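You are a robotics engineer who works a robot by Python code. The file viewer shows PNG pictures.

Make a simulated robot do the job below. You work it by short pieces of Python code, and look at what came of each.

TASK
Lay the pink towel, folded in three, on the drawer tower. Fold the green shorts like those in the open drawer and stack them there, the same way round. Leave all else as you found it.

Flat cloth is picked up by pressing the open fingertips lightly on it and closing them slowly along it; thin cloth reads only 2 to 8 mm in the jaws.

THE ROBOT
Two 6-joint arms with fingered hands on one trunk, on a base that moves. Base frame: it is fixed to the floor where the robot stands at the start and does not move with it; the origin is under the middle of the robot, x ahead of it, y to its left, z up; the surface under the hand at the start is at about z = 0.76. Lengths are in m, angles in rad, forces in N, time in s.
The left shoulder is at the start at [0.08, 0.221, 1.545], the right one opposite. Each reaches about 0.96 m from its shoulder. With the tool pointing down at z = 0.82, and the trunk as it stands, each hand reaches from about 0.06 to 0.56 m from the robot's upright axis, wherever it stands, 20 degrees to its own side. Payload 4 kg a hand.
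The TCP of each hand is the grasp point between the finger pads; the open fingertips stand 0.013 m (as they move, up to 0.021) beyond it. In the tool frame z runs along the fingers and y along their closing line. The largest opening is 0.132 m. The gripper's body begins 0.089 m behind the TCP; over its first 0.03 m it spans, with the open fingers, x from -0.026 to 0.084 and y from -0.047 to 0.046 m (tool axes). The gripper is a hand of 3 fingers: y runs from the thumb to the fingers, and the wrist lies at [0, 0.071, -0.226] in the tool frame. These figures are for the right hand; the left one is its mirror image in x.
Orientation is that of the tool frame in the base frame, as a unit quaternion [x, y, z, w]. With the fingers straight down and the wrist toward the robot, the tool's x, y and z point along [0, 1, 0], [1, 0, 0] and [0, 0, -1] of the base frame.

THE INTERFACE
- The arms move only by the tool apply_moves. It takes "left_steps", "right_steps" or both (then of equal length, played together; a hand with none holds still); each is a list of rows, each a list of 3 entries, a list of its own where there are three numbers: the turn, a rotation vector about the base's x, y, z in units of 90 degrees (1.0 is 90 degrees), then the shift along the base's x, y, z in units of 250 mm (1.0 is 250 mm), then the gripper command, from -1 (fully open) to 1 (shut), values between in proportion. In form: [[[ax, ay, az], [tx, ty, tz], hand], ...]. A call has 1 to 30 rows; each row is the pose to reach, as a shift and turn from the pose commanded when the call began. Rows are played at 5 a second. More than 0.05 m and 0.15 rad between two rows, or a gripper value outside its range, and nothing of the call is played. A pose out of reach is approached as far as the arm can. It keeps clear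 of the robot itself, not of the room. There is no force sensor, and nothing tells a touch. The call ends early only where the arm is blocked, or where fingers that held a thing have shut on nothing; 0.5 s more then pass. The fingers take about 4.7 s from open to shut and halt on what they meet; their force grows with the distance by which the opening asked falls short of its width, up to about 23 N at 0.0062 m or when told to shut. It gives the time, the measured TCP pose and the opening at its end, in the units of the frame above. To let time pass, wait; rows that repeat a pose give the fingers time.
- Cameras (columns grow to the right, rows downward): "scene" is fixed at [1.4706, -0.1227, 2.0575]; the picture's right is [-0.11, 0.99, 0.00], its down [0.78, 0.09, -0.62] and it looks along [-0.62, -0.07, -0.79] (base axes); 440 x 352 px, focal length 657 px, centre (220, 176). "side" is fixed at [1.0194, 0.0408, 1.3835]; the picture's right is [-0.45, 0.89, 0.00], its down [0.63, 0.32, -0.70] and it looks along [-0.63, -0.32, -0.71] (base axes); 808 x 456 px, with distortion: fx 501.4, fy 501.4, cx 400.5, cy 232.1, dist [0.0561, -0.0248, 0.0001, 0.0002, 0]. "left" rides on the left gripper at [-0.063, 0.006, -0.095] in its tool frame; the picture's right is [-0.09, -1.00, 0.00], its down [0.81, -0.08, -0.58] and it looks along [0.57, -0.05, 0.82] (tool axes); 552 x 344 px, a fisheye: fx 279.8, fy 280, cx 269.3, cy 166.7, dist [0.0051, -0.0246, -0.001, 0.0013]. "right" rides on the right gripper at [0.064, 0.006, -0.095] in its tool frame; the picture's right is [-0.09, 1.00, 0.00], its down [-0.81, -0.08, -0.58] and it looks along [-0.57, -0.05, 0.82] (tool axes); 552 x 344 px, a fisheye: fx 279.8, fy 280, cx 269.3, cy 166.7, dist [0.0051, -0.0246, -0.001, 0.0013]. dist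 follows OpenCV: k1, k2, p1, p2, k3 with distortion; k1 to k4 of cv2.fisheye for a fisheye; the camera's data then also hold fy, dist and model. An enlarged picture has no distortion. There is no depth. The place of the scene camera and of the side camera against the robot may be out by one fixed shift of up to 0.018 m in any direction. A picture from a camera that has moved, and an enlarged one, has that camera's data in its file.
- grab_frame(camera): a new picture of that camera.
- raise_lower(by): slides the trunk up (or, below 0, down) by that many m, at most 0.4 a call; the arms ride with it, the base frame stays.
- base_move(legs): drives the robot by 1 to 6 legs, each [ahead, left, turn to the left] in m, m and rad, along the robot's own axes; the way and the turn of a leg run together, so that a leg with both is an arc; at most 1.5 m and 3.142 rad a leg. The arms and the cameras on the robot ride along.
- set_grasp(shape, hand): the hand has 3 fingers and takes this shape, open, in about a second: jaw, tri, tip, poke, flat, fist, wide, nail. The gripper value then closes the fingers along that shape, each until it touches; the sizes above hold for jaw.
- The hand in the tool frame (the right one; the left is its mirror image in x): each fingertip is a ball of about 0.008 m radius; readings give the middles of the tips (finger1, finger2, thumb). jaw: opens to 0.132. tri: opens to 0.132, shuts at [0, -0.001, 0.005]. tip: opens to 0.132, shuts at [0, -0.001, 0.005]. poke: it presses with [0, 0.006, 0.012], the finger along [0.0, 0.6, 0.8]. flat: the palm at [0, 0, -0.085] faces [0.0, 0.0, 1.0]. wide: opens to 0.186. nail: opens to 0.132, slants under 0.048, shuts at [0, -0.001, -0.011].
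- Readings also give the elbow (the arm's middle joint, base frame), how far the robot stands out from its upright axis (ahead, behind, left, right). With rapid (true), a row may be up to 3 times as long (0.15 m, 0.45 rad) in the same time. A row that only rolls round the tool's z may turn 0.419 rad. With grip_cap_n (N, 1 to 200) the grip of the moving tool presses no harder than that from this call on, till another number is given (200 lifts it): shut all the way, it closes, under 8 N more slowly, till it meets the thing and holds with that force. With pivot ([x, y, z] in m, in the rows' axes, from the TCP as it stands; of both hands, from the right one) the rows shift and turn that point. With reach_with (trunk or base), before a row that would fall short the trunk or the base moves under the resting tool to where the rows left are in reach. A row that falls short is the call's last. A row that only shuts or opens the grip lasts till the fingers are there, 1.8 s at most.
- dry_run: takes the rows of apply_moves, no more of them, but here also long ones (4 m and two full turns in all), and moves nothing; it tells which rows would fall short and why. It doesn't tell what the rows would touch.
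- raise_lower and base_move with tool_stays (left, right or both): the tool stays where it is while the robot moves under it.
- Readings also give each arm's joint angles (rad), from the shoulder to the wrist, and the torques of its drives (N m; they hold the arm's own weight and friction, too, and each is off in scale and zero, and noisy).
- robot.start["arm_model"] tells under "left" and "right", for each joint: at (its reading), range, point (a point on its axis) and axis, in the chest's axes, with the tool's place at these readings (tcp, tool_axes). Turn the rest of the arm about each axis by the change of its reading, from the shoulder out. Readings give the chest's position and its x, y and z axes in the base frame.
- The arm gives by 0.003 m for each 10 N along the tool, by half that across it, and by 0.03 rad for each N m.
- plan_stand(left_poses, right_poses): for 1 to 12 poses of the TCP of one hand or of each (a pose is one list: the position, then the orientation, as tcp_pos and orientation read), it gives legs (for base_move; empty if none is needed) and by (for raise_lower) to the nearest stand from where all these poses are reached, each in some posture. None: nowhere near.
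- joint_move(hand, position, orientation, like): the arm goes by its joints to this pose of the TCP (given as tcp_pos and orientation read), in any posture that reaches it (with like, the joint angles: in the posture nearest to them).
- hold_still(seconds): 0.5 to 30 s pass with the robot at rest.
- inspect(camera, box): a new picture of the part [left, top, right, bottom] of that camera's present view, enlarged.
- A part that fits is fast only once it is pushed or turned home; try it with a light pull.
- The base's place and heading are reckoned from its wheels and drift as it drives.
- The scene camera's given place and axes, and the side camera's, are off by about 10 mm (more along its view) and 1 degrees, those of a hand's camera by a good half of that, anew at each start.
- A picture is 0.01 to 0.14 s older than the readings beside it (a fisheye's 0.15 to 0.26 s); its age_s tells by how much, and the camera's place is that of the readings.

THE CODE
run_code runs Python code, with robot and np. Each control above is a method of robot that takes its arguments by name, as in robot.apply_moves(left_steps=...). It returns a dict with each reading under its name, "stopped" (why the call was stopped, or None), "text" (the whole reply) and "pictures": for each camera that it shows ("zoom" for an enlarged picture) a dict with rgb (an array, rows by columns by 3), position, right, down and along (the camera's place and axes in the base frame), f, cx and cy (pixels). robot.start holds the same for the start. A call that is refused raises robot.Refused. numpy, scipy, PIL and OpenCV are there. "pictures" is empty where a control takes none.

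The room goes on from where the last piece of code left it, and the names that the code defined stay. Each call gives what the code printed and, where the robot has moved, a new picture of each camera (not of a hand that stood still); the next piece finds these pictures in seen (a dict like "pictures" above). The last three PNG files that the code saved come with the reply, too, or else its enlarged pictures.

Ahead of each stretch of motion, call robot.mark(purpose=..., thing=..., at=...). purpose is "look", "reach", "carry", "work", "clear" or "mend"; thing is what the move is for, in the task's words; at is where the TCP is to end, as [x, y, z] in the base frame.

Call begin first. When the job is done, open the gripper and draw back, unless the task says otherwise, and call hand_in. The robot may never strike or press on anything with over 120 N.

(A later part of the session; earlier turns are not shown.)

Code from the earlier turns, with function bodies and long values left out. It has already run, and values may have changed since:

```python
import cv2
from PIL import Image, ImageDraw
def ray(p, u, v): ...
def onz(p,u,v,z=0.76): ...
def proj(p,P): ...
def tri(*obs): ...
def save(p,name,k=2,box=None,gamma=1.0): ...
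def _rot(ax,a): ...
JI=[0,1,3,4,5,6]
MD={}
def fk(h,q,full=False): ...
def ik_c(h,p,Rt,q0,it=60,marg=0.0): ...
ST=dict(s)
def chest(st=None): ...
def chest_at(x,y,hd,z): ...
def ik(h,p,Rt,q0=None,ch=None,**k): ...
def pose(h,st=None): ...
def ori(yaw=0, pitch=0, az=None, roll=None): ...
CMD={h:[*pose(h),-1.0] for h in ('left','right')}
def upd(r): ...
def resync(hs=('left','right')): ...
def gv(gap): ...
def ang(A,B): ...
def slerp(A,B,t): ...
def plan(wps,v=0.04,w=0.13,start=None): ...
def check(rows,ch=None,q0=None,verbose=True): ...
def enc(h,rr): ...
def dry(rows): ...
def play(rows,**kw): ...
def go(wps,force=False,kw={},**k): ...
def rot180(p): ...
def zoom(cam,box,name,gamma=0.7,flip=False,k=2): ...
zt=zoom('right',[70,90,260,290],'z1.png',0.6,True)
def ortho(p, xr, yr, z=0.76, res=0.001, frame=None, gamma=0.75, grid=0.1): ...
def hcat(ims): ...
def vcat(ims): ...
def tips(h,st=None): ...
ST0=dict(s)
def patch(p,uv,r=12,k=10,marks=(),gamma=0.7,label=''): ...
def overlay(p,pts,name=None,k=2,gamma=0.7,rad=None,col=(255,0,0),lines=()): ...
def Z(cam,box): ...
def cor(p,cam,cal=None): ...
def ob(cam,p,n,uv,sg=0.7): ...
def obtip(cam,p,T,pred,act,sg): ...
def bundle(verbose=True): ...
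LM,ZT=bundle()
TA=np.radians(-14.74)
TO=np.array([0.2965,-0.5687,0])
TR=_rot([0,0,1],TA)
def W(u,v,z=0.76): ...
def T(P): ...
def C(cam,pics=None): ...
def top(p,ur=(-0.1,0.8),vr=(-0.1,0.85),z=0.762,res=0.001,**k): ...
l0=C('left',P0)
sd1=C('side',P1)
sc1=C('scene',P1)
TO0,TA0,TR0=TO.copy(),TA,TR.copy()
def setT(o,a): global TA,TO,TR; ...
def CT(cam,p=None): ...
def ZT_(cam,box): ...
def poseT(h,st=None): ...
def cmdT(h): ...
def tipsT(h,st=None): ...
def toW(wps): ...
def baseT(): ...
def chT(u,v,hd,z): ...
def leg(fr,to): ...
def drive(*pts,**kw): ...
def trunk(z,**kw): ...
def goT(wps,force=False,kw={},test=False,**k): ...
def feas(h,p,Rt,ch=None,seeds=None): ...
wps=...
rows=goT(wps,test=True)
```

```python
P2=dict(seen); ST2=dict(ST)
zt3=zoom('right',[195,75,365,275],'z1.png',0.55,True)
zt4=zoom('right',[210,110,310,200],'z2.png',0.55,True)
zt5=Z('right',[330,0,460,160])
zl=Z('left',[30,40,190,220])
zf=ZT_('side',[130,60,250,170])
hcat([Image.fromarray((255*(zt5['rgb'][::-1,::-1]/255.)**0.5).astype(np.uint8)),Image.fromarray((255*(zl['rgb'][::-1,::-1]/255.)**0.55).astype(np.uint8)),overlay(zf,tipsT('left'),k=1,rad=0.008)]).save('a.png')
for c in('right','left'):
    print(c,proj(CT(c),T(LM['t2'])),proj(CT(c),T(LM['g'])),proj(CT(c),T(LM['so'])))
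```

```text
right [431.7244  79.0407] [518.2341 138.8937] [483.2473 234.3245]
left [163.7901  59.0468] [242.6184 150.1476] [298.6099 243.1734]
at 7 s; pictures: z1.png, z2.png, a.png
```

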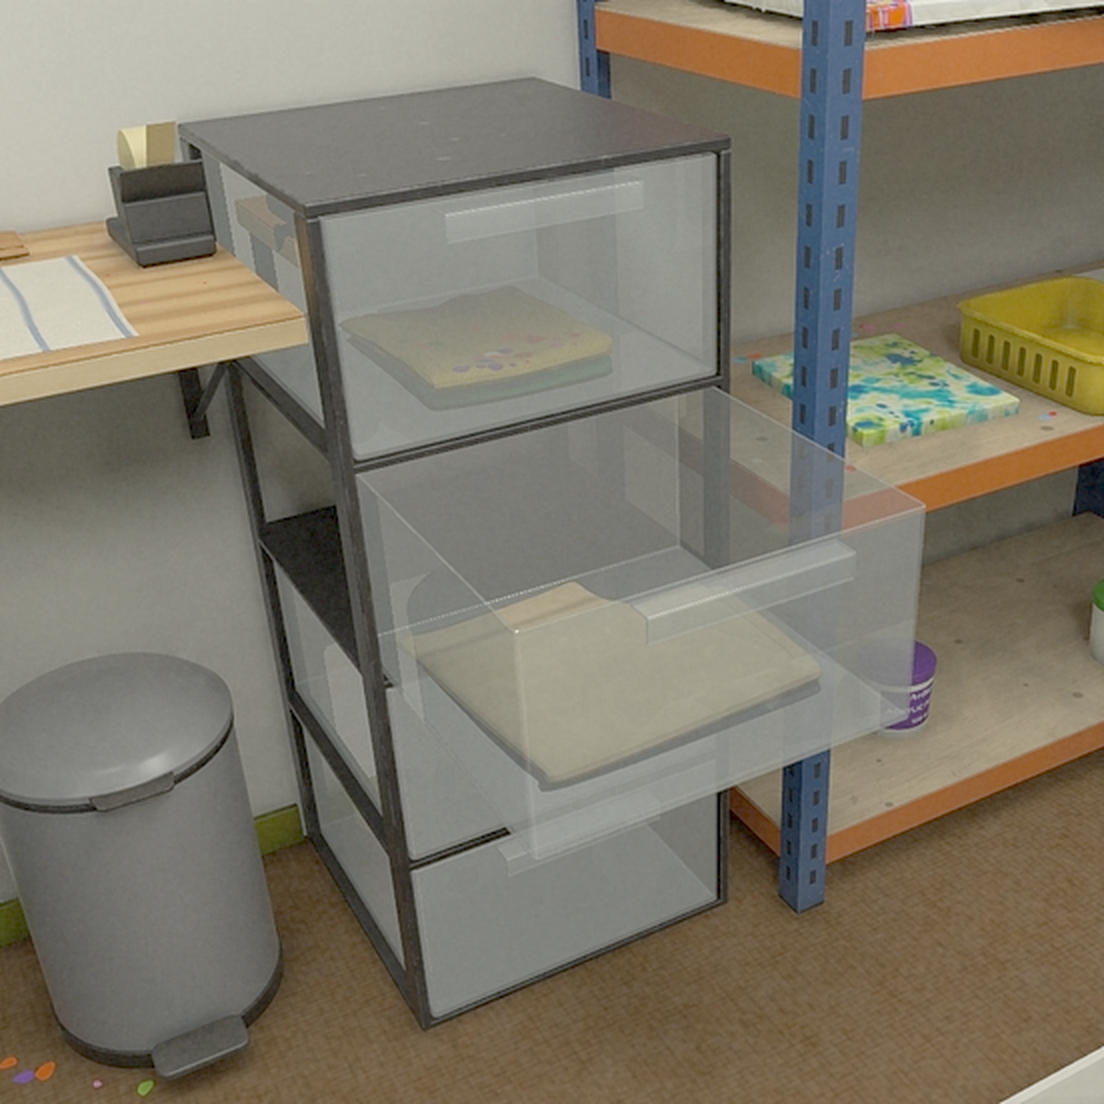

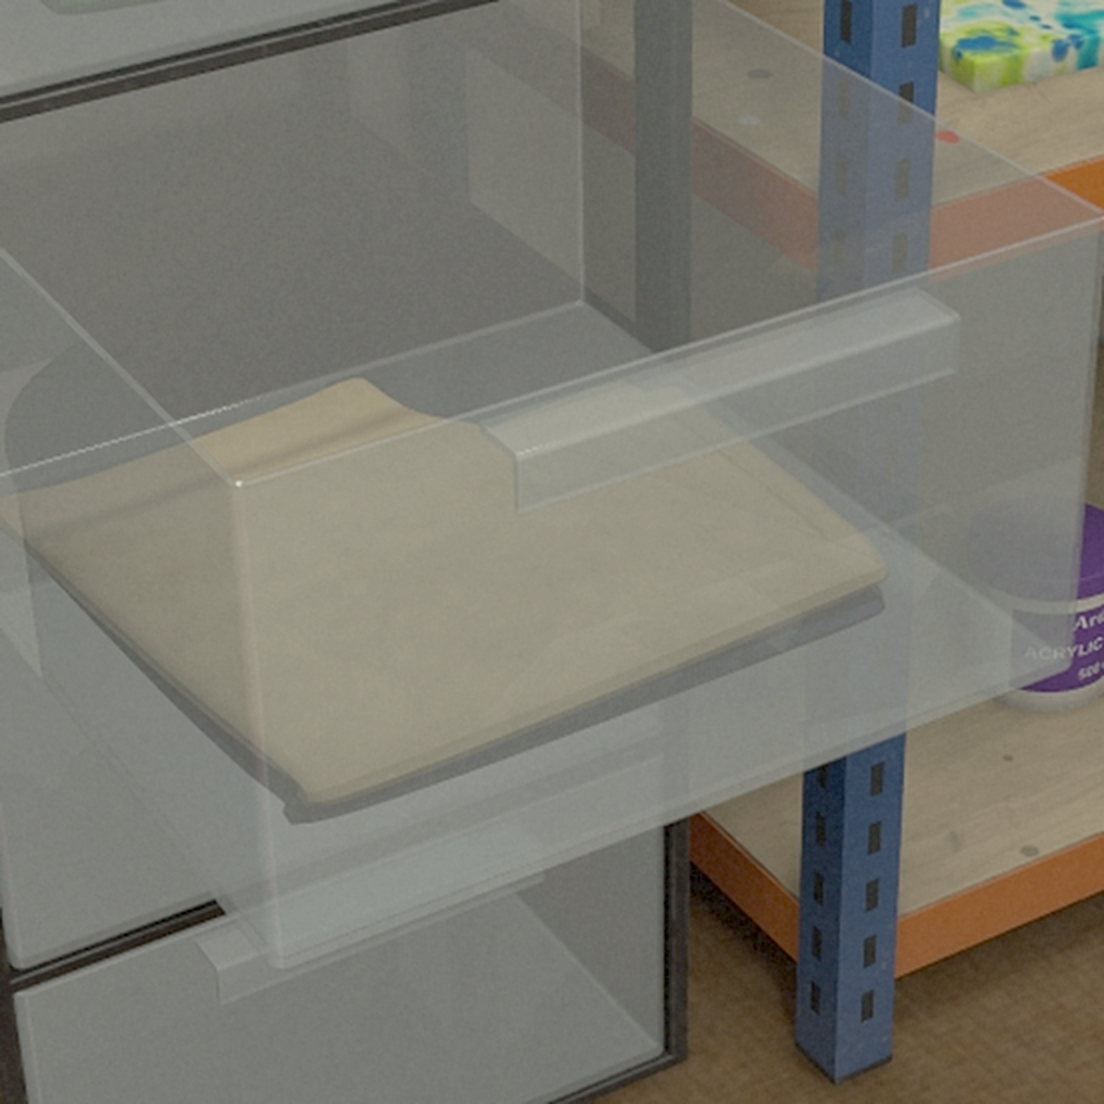

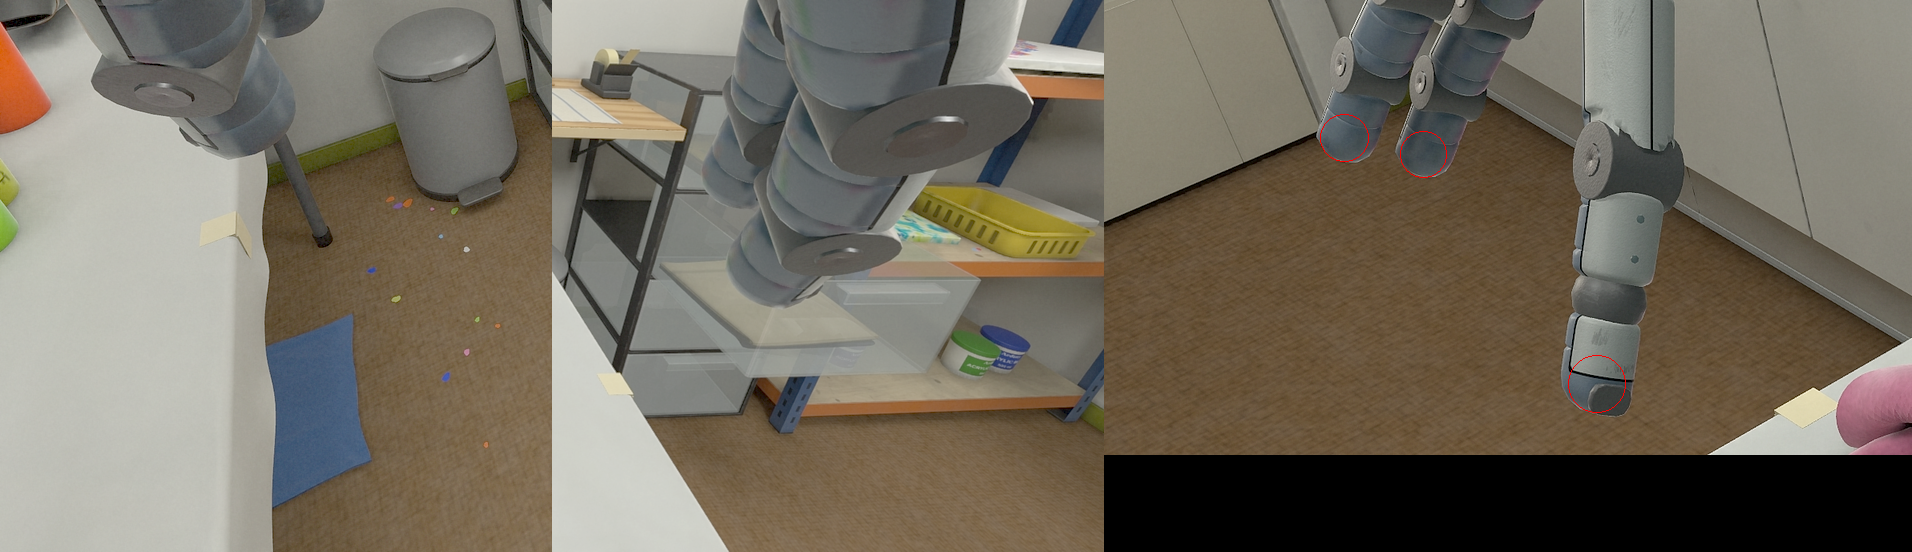

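```python
def fl(p,u,v,k=2): # pixel picked in a picture saved turned by 180 deg
    H,Wd=p['rgb'].shape[:2]; return (Wd-u/k,H-v/k)
a1=cor(zt,'right'); a1=dict(a1); a1['position']=T(a1['position'])
for k_ in('right','down','along'): a1[k_]=a1[k_]@TR
a2=CT('right',zt3); a4=CT('right',zt4)
TW={}
for n,pa,pb in [('foot FL',(255,968),(424,1030)),('foot FR',(502,917),(728,904)),('top FL',(326,317),(305,210)),('top BR',(443,233),(536,78)),('rim FL',(486,647),(516,631)),('dr bottom FL',(446,829),(534,858)),('rack foot',(568,935),(800,911)),('sh FL',(455,775),(548,781)),('sh BL',(308,661),(400,642)),('band R',(440,634),(577,582))]:
    X,e=tri((a1,*fl(zt,*pa)),(a2,*fl(zt3,*pb))); TW[n]=X; print(n,X,e)
print('floor',onz(a2,*fl(zt3,424,1030),0),onz(a2,*fl(zt3,728,904),0),onz(a2,*fl(zt3,308,838),0))
zt_=TW['top FL'][2]
print('top',[onz(a2,*fl(zt3,*q),zt_) for q in [(305,210),(731,139),(536,78),(178,124)]])
zr=TW['rim FL'][2]; print('rim',[onz(a2,*fl(zt3,*q),zr) for q in [(516,631),(925,505),(357,474),(712,389)]])
zs_=TW['sh FL'][2]
im=ortho(a2,(0.75,1.3),(-0.95,-0.45),zs_,0.0006,gamma=0.55,grid=0.05)
im2=ortho(a4,(0.75,1.3),(-0.95,-0.45),zs_,0.0006,gamma=0.55,grid=0.05)
from PIL import ImageOps
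a=np.array(ortho(a4,(0.75,1.3),(-0.95,-0.45),zs_,0.0006,gamma=1,grid=0)).astype(float); a=cv2.GaussianBlur(a,(0,0),1.5)
m=a[350:650,250:550].mean((0,1)); a=np.clip((a-m)*6+128,0,255).astype(np.uint8)
hcat([im2,Image.fromarray(a)]).save('a.png')
z5=CT('right',zt5)
print('leg',onz(z5,*fl(zt5,323,243,1),0),'mat',[onz(z5,*fl(zt5,*q,1),0) for q in[(352,316),(371,460)]],'pedal',onz(z5,*fl(zt5,485,200,1),0.02))
```

```text
foot FL [ 1.1782 -0.4484  0.0077] [0.001, 0.001]
foot FR [ 1.179  -0.8357  0.0027] [0.0007, 0.0007]
top FL [ 1.1808 -0.4468  0.8765] [0.0003, 0.0003]
top BR [ 1.5742 -0.8404  0.8786] [0.0013, 0.0013]
rim FL [ 0.8755 -0.4614  0.6502] [0.0005, 0.0005]
dr bottom FL [ 0.8816 -0.4636  0.4467] [0.0001, 0.0001]
rack foot [ 1.1226 -0.9003  0.0025] [0.0013, 0.0013]
sh FL [ 0.9323 -0.503   0.4705] [0.0005, 0.0005]
sh BL [ 1.196  -0.4829  0.4705] [0.0001, 0.0001]
band R [ 1.2312 -0.6862  0.4572] [0.0002, 0.0002]
floor [ 1.1841 -0.4504  0.    ] [ 1.1806 -0.8372  0.    ] [ 1.5645 -0.4482  0.    ]
top [array([ 1.1822, -0.4472,  0.8765]), array([ 1.1917, -0.8427,  0.8765]), array([ 1.5932, -0.8495,  0.8765]), array([ 1.5951, -0.4538,  0.8765])]
rim [array([ 0.8763, -0.4617,  0.6502]), array([ 0.8772, -0.8199,  0.6502]), array([ 1.1861, -0.4609,  0.6502]), array([ 1.1829, -0.8168,  0.6502])]
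leg [1.3184 0.0918 0.    ] mat [array([1.1051, 0.0573, 0.    ]), array([0.825 , 0.0596, 0.    ])] pedal [ 1.2361 -0.2363  0.02  ]
at 7 s; pictures: a.png
```

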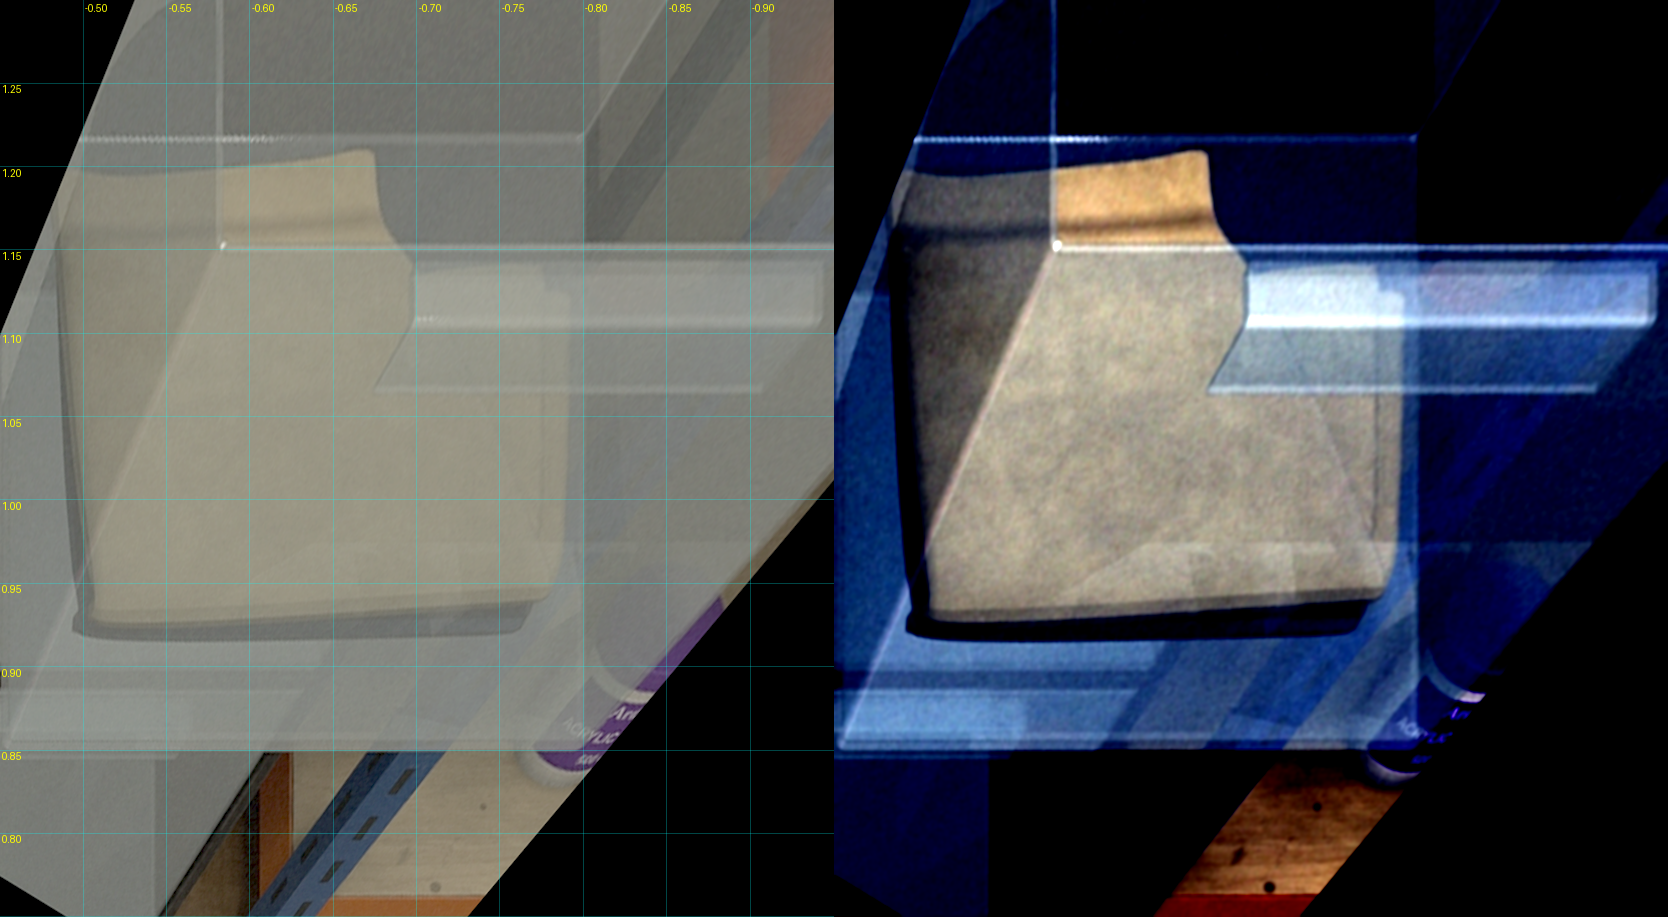

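```python
robot.mark(purpose='reach',thing='pink towel',at=W(-0.035,0.213,0.795).tolist())
r=goT(wps)
print(ST['left_fingertips'])
```

```text
left 16 rows; bad [] 0 maxjump 0.22 margin 0.15 q [-1.3  -0.11  0.    1.27 -0.19 -1.11  1.38]
right 16 rows; bad [] 0 maxjump 0.11 margin 0.3 q [ 1.16 -0.32  0.    2.03  0.09 -1.7  -1.41]
left [ 0.3169 -0.3555  0.795 ] err [ 0.0001 -0.0017  0.    ] 0.008 gap 0.0297 t 12.0
right [ 0.227  -0.7179  0.9794] err [ 0.0002 -0.0021 -0.0006] 0.003 gap 0.132 t 12.0
 T left [-0.0345  0.2114  0.795 ] tips [[-0.0157, 0.1994, 0.809], [-0.0159, 0.2233, 0.8096], [-0.0479, 0.2117, 0.7746]]
 T right [-0.0293 -0.162   0.9794] tips [[0.0215, -0.1361, 1.0282], [0.0274, -0.1583, 1.0276], [-0.0775, -0.1748, 0.9234]]
[[-0.0118, 0.0229, 0.0053], [0.0121, 0.0231, 0.0047], [0.0002, -0.0242, 0.003]]
at 12 s; pictures: scene, right, left, side
```

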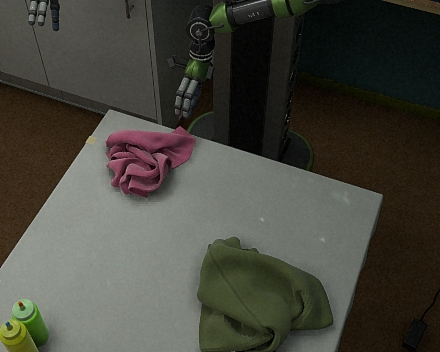

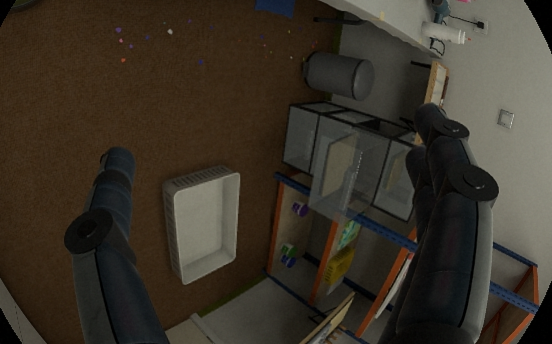

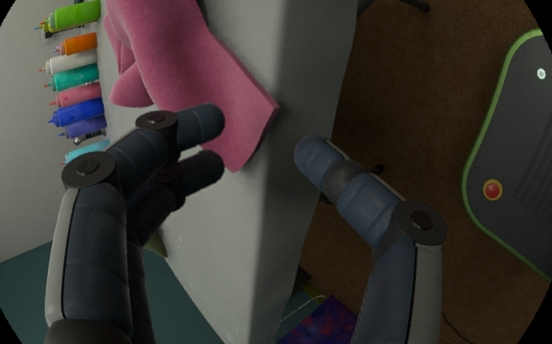

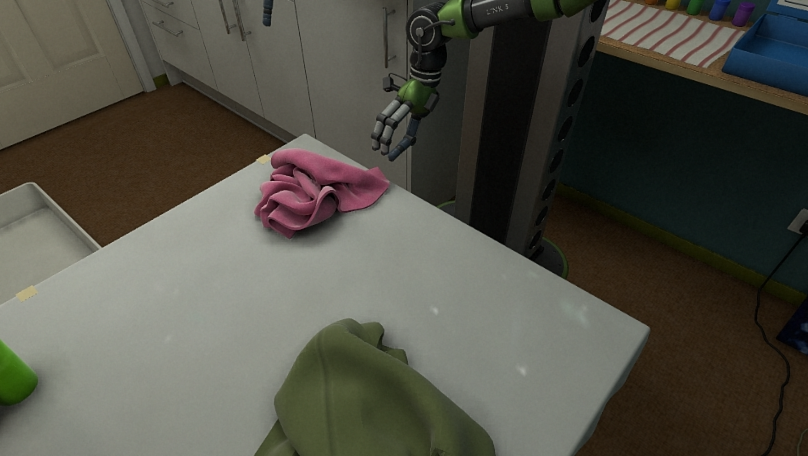

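```python
P3=dict(seen); ST3=dict(ST)
L=CT('left')
print('legs',onz(L,426,8,0),onz(L,380,168,0))
zl=ZT_('left',[150,0,350,200]); zsd=ZT_('side',[335,120,425,200])
Aold=np.array([-0.0112,0.2053,0.7677])
edge=[[0,0.1,0.76],[0,0.4,0.76]]
hcat([overlay(zl,[Aold,*tipsT('left')],k=1.5,lines=[edge]),overlay(zsd,[Aold,*tipsT('left')],k=1.2,lines=[edge])]).save('a.png')
ortho(zl,(-0.05,0.12),(0.12,0.29),0.767,0.0002,grid=0.01).save('b.png')
z1=zoom('left',[290,0,460,200],'z1.png',0.5,k=2)
```

```text
legs [0.1912 0.0902 0.    ] [0.1999 0.6718 0.    ]
at 12 s; pictures: a.png, b.png, z1.png
```

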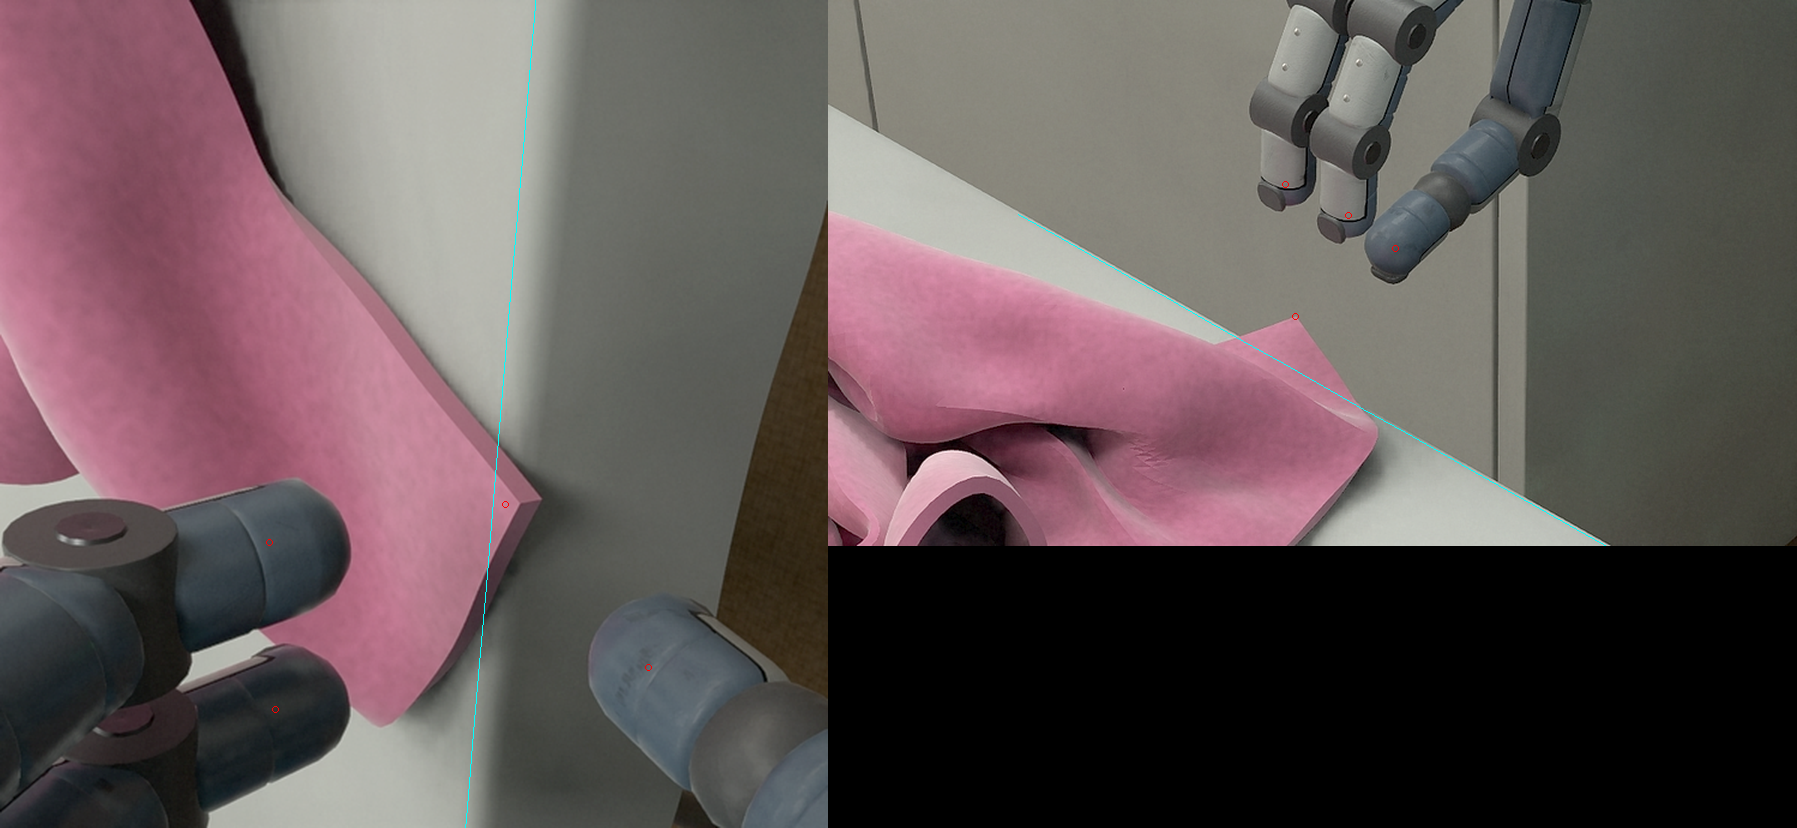

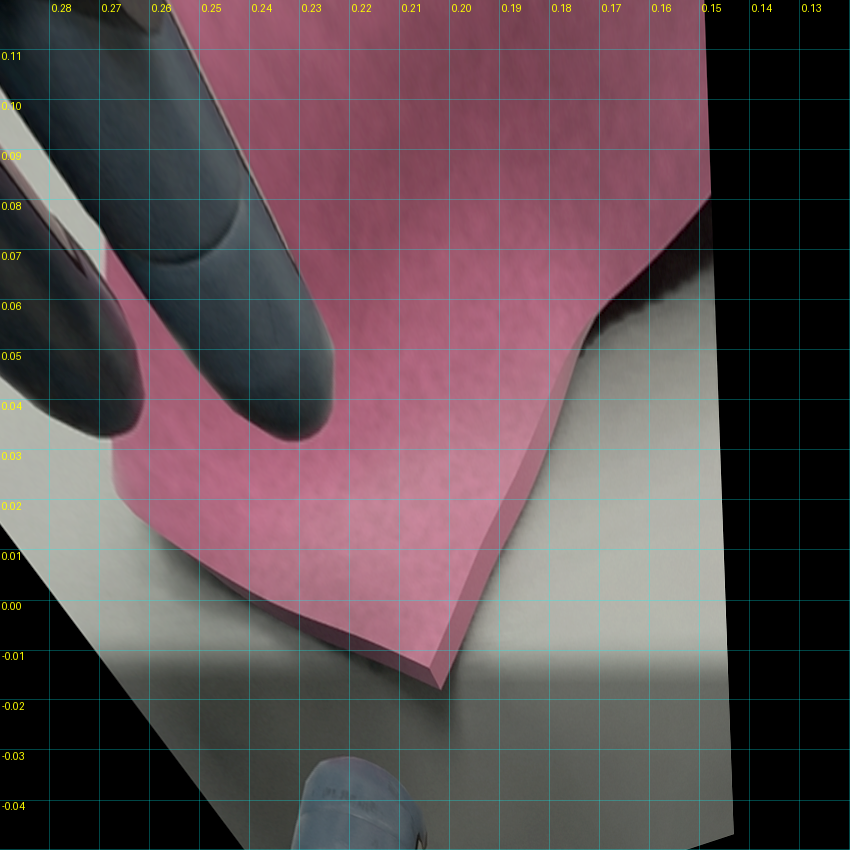

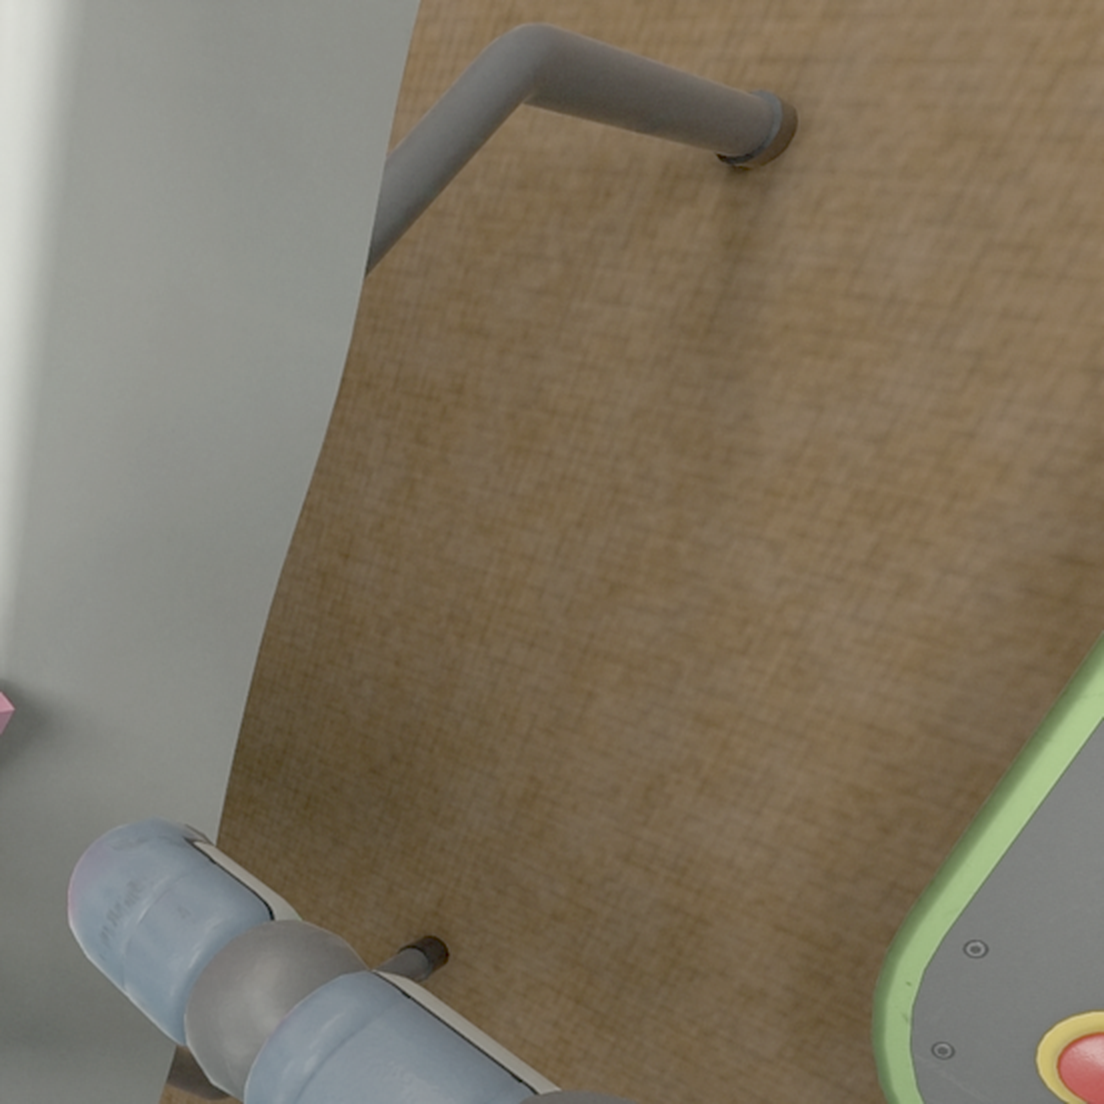

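```python
def tcp_from_finger(F,Rt,gap): return np.array(F)-Rt@np.array([0,gap/2+0.008,0.005])
def tcp_from_thumb(F,Rt,gap): return np.array(F)-Rt@np.array([0,-gap/2-0.009,0.0035])
Ra=ori(0,50)
robot.mark(purpose='reach',thing='pink towel',at=W(*tcp_from_finger([0.001,0.215,0.772],Ra,0.003)).tolist())
wps=[{'left':(tcp_from_finger([0.016,0.2155,0.783],Ra,0.036),Ra,gv(0.036)),'v':0.015,'gnow':True},
     {'left':(tcp_from_finger([0.020,0.2155,0.7705],Ra,0.036),Ra,None),'n':3},
     {'n':1},
     {'left':(tcp_from_finger([0.002,0.2155,0.7705],Ra,0.036),Ra,None),'n':4}]
r=goT(wps)
print(ST['left_fingertips'],ST['left_joint torques'],ST3['left_joint torques'])
zl=ZT_('left',[150,0,350,200]); zsd=ZT_('side',[335,120,425,200])
hcat([overlay(zl,[*tipsT('left')],k=1.5,lines=[edge]),overlay(zsd,[*tipsT('left')],k=1.2,lines=[edge])]).save('a.png')
```

```text
left 11 rows; bad [] 0 maxjump 0.06 margin 0.61 q [-1.24 -0.03  0.    1.03 -0.2  -0.96  1.35]
left [ 0.3341 -0.3568  0.7542] err [ 0.0007 -0.0012  0.0004] 0.007 gap 0.036 t 14.7
 T left [-0.0176  0.2145  0.7542] tips [[0.0034, 0.2019, 0.7712], [0.0045, 0.2261, 0.7708], [-0.0314, 0.2145, 0.7307]]
[[-0.0124, 0.0266, 0.005], [0.0118, 0.0268, 0.0061], [-0.0002, -0.0269, 0.0046]] [0.74, 3.14, -0.03, 3.17, 0.14, -0.1, 0.12] [0.59, 3.14, 0.63, 3.84, -0.19, 0.1, 0.0]
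at 15 s; pictures: scene, left, side, a.png
```

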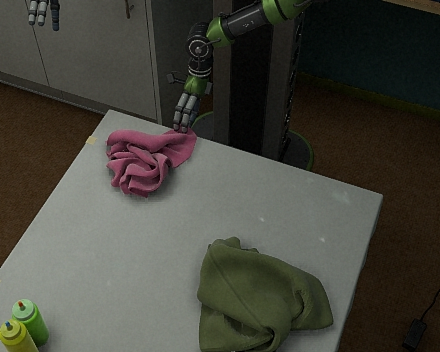

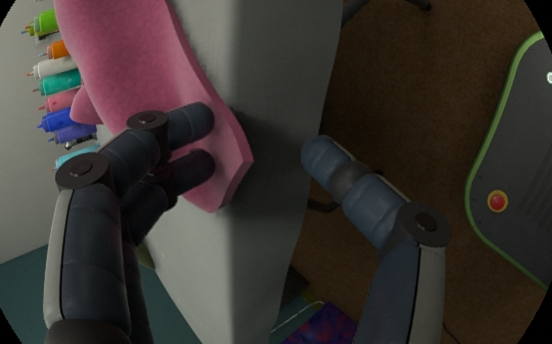

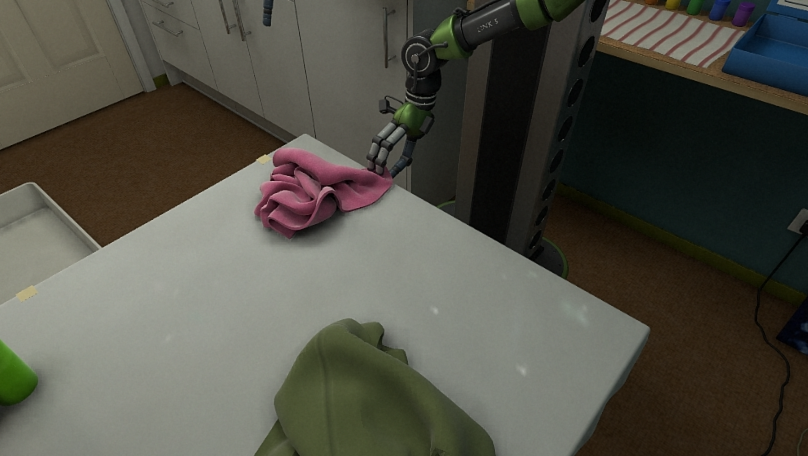

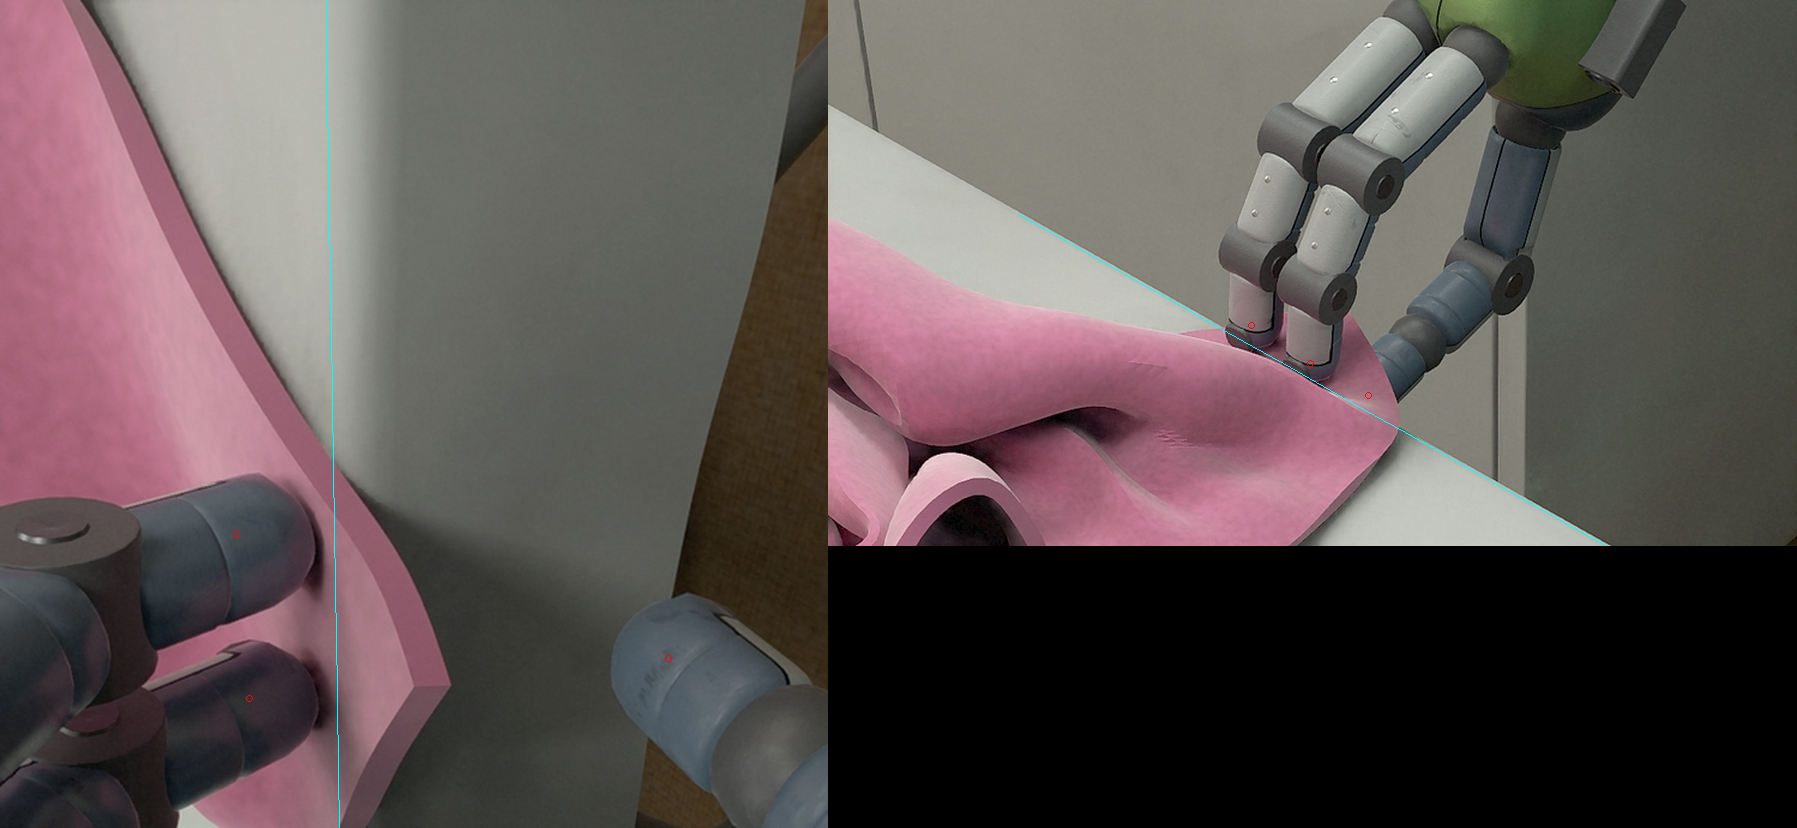

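```python
wps=[{'left':(tcp_from_finger([-0.001,0.2155,0.772],Ra,0.003),Ra,1.0),'n':7},{'n':1}]
r=goT(wps)
print(ST['left_fingertips'],ST['left_joint torques'])
zl=ZT_('left',[150,0,350,200]); zsd=ZT_('side',[335,120,425,200])
hcat([overlay(zl,[*tipsT('left')],k=1.5,lines=[edge]),overlay(zsd,[*tipsT('left')],k=1.2,lines=[edge])]).save('a.png')
```

```text
left 8 rows; bad [] 0 maxjump 0.01 margin 0.63 q [-1.21 -0.05  0.    1.11 -0.19 -1.    1.31]
left [ 0.3409 -0.3593  0.7685] err [ 0.0001 -0.0018  0.0006] 0.007 gap 0.0 t 17.0
 T left [-0.0103  0.2138  0.7685] tips [[0.0003, 0.2012, 0.7708], [0.0022, 0.2252, 0.7724], [-0.0102, 0.2138, 0.7589]]
[[-0.0125, 0.0087, 0.0067], [0.0115, 0.011, 0.0071], [0.0, -0.0073, 0.0063]] [0.58, 3.07, 0.45, 2.36, 0.33, 0.02, 0.03]
at 18 s; pictures: scene, left, side, a.png
```

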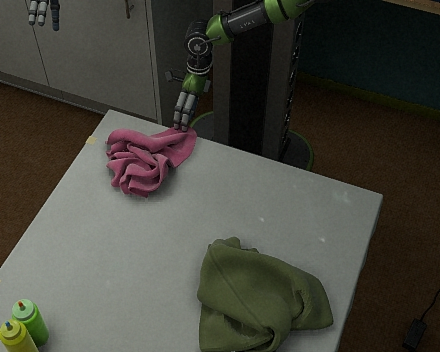

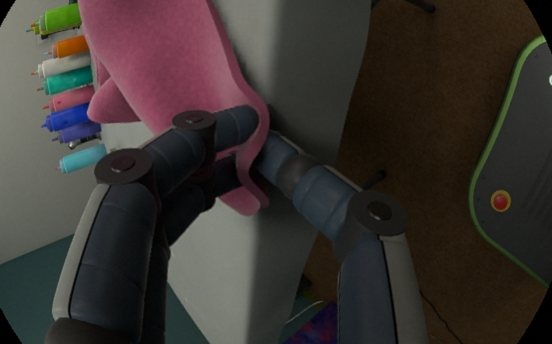

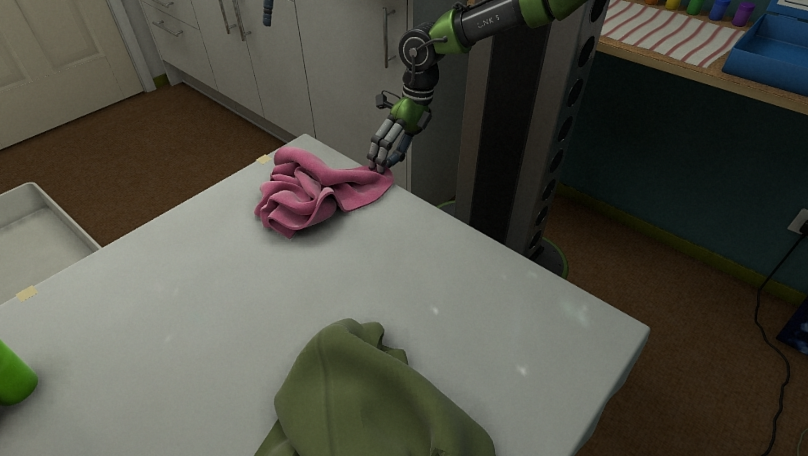

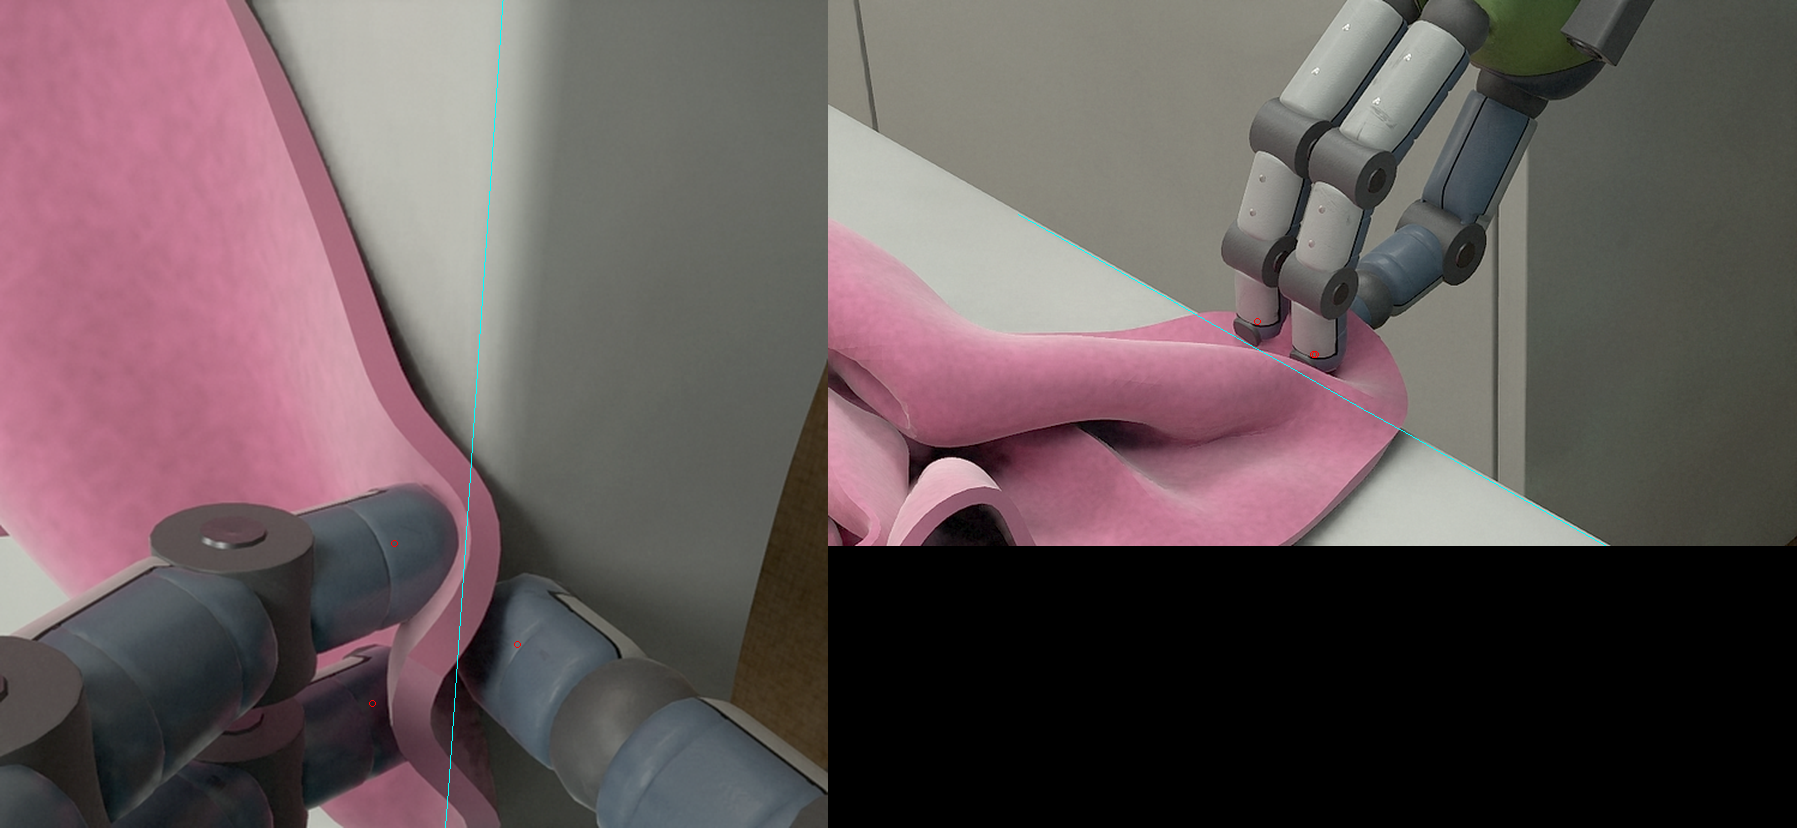

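```python
robot.mark(purpose='work',thing='pink towel',at=W(0.15,0.27,1.15).tolist())
wps=[{'left':([-0.008,0.215,0.79],Ra,None),'v':0.011},{'left':([0.03,0.235,0.90],ori(0,50),None),'v':0.025}]
r=goT(wps)
print(ST['left_fingertips'])
```

```text
left 8 rows; bad [] 0 maxjump 0.11 margin 0.62 q [-1.06 -0.21  0.    1.68 -0.15 -1.39  1.08]
left [ 0.3856 -0.3505  0.9001] err [ 0.0003 -0.0014  0.0001] 0.007 gap 0.0 t 19.9
 T left [0.0307 0.2337 0.9001] tips [[0.0396, 0.2209, 0.903], [0.0406, 0.2453, 0.9025], [0.0309, 0.2341, 0.8944]]
[[-0.0127, 0.008, 0.005], [0.0117, 0.0082, 0.006], [0.0004, -0.0042, 0.0039]]
at 20 s; pictures: scene, left, side
```

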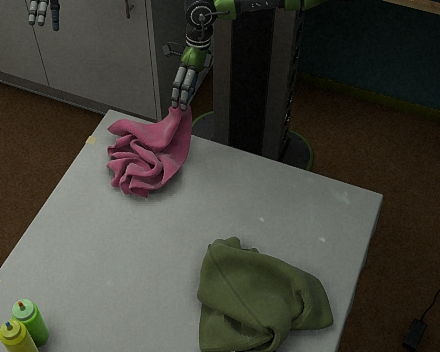

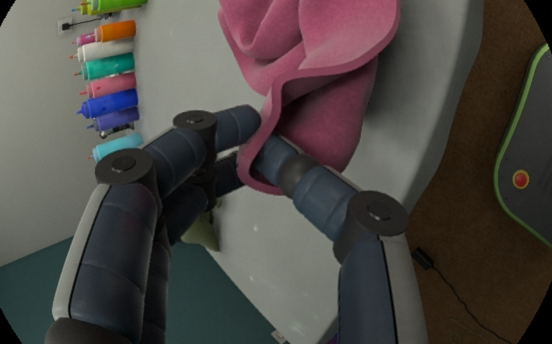

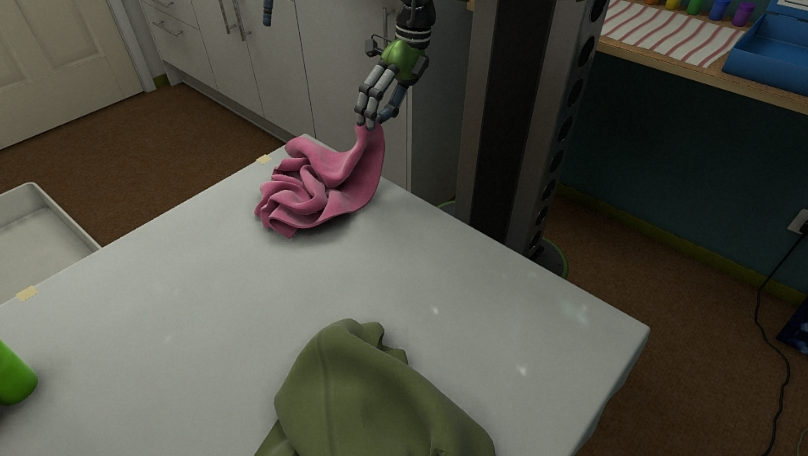

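```python
wps=[{'left':([0.10,0.27,1.05],ori(0,58),None),'v':0.03},{'left':([0.17,0.30,1.27],ori(0,75),None),'v':0.03},{'n':2}]
r=goT(wps)
print(ST['left_fingertips'])
```

```text
left 16 rows; bad [] 0 maxjump 0.07 margin 0.11 q [-0.74 -0.02  0.    2.42 -0.42 -1.9   0.5 ]
left [ 0.5378 -0.3236  1.2692] err [ 0.0006 -0.0018 -0.0008] 0.008 gap 0.0 t 23.9
 T left [0.171  0.2984 1.2692] tips [[0.1779, 0.2857, 1.2756], [0.179, 0.3101, 1.2755], [0.1736, 0.2988, 1.2641]]
[[-0.0127, 0.008, 0.005], [0.0117, 0.0082, 0.006], [0.0004, -0.0042, 0.0039]]
at 24 s; pictures: scene, left, side
```

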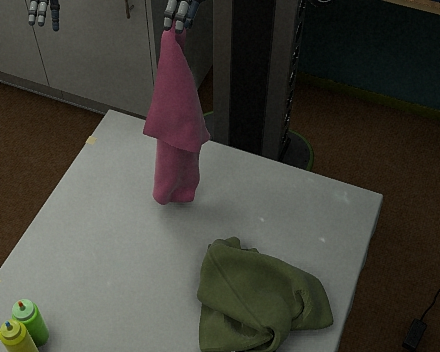

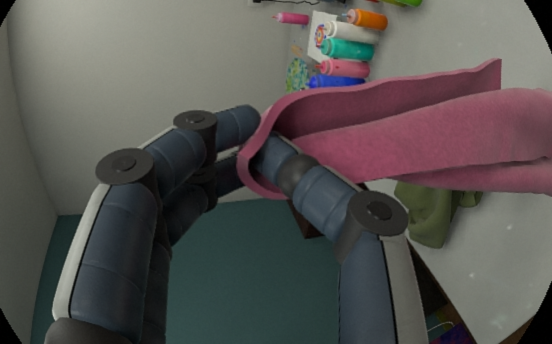

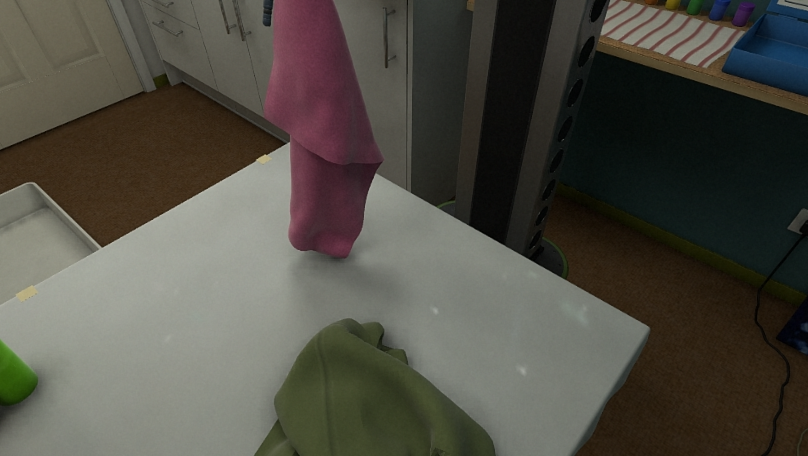

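```python
za=ZT_('side',[220,0,420,270]); zb=ZT_('scene',[120,20,240,215]); zc=ZT_('left',[400,20,552,200])
hcat([overlay(za,[],k=2),overlay(zb,[],k=2.5)]).save('a.png'); overlay(zc,[],'b.png',k=1.5)
X,e=tri((CT('side'),264,112),(CT('scene'),143.5,133),(CT('left'),501,59)); print(X,e, np.linalg.norm(X-poseT('left')[0]))
```

```text
[0.2275 0.2357 1.0113] [0.0043, 0.0033, 0.0029] 0.2713962162151507
at 28 s; pictures: b.png
```

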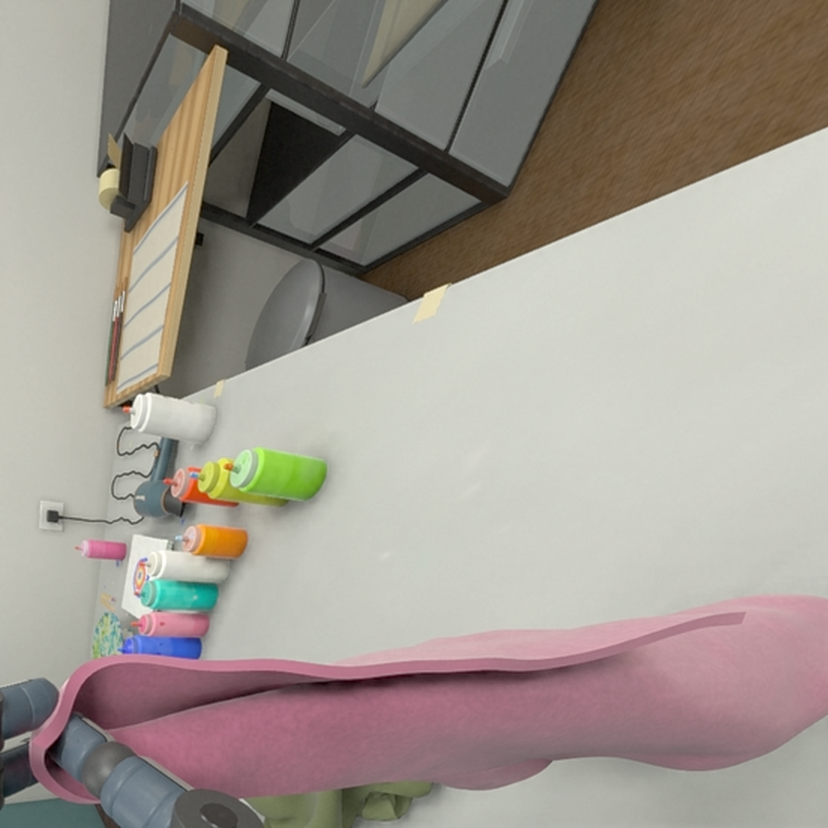

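```python
def G(cam): return CT(cam,robot.grab_frame(camera=cam)['pictures'][cam])
za=ZT_('side',[220,0,420,270]); zb=ZT_('scene',[120,20,240,215]); zc=ZT_('left',[400,20,552,200])
hcat([overlay(za,[],k=2).crop((400,0,1200,910)),overlay(zb,[],k=2.5)]).save('a2.png'); overlay(zc,[],'b2.png',k=1.5)
```

```text
at 29 s; pictures: a2.png, b2.png
```

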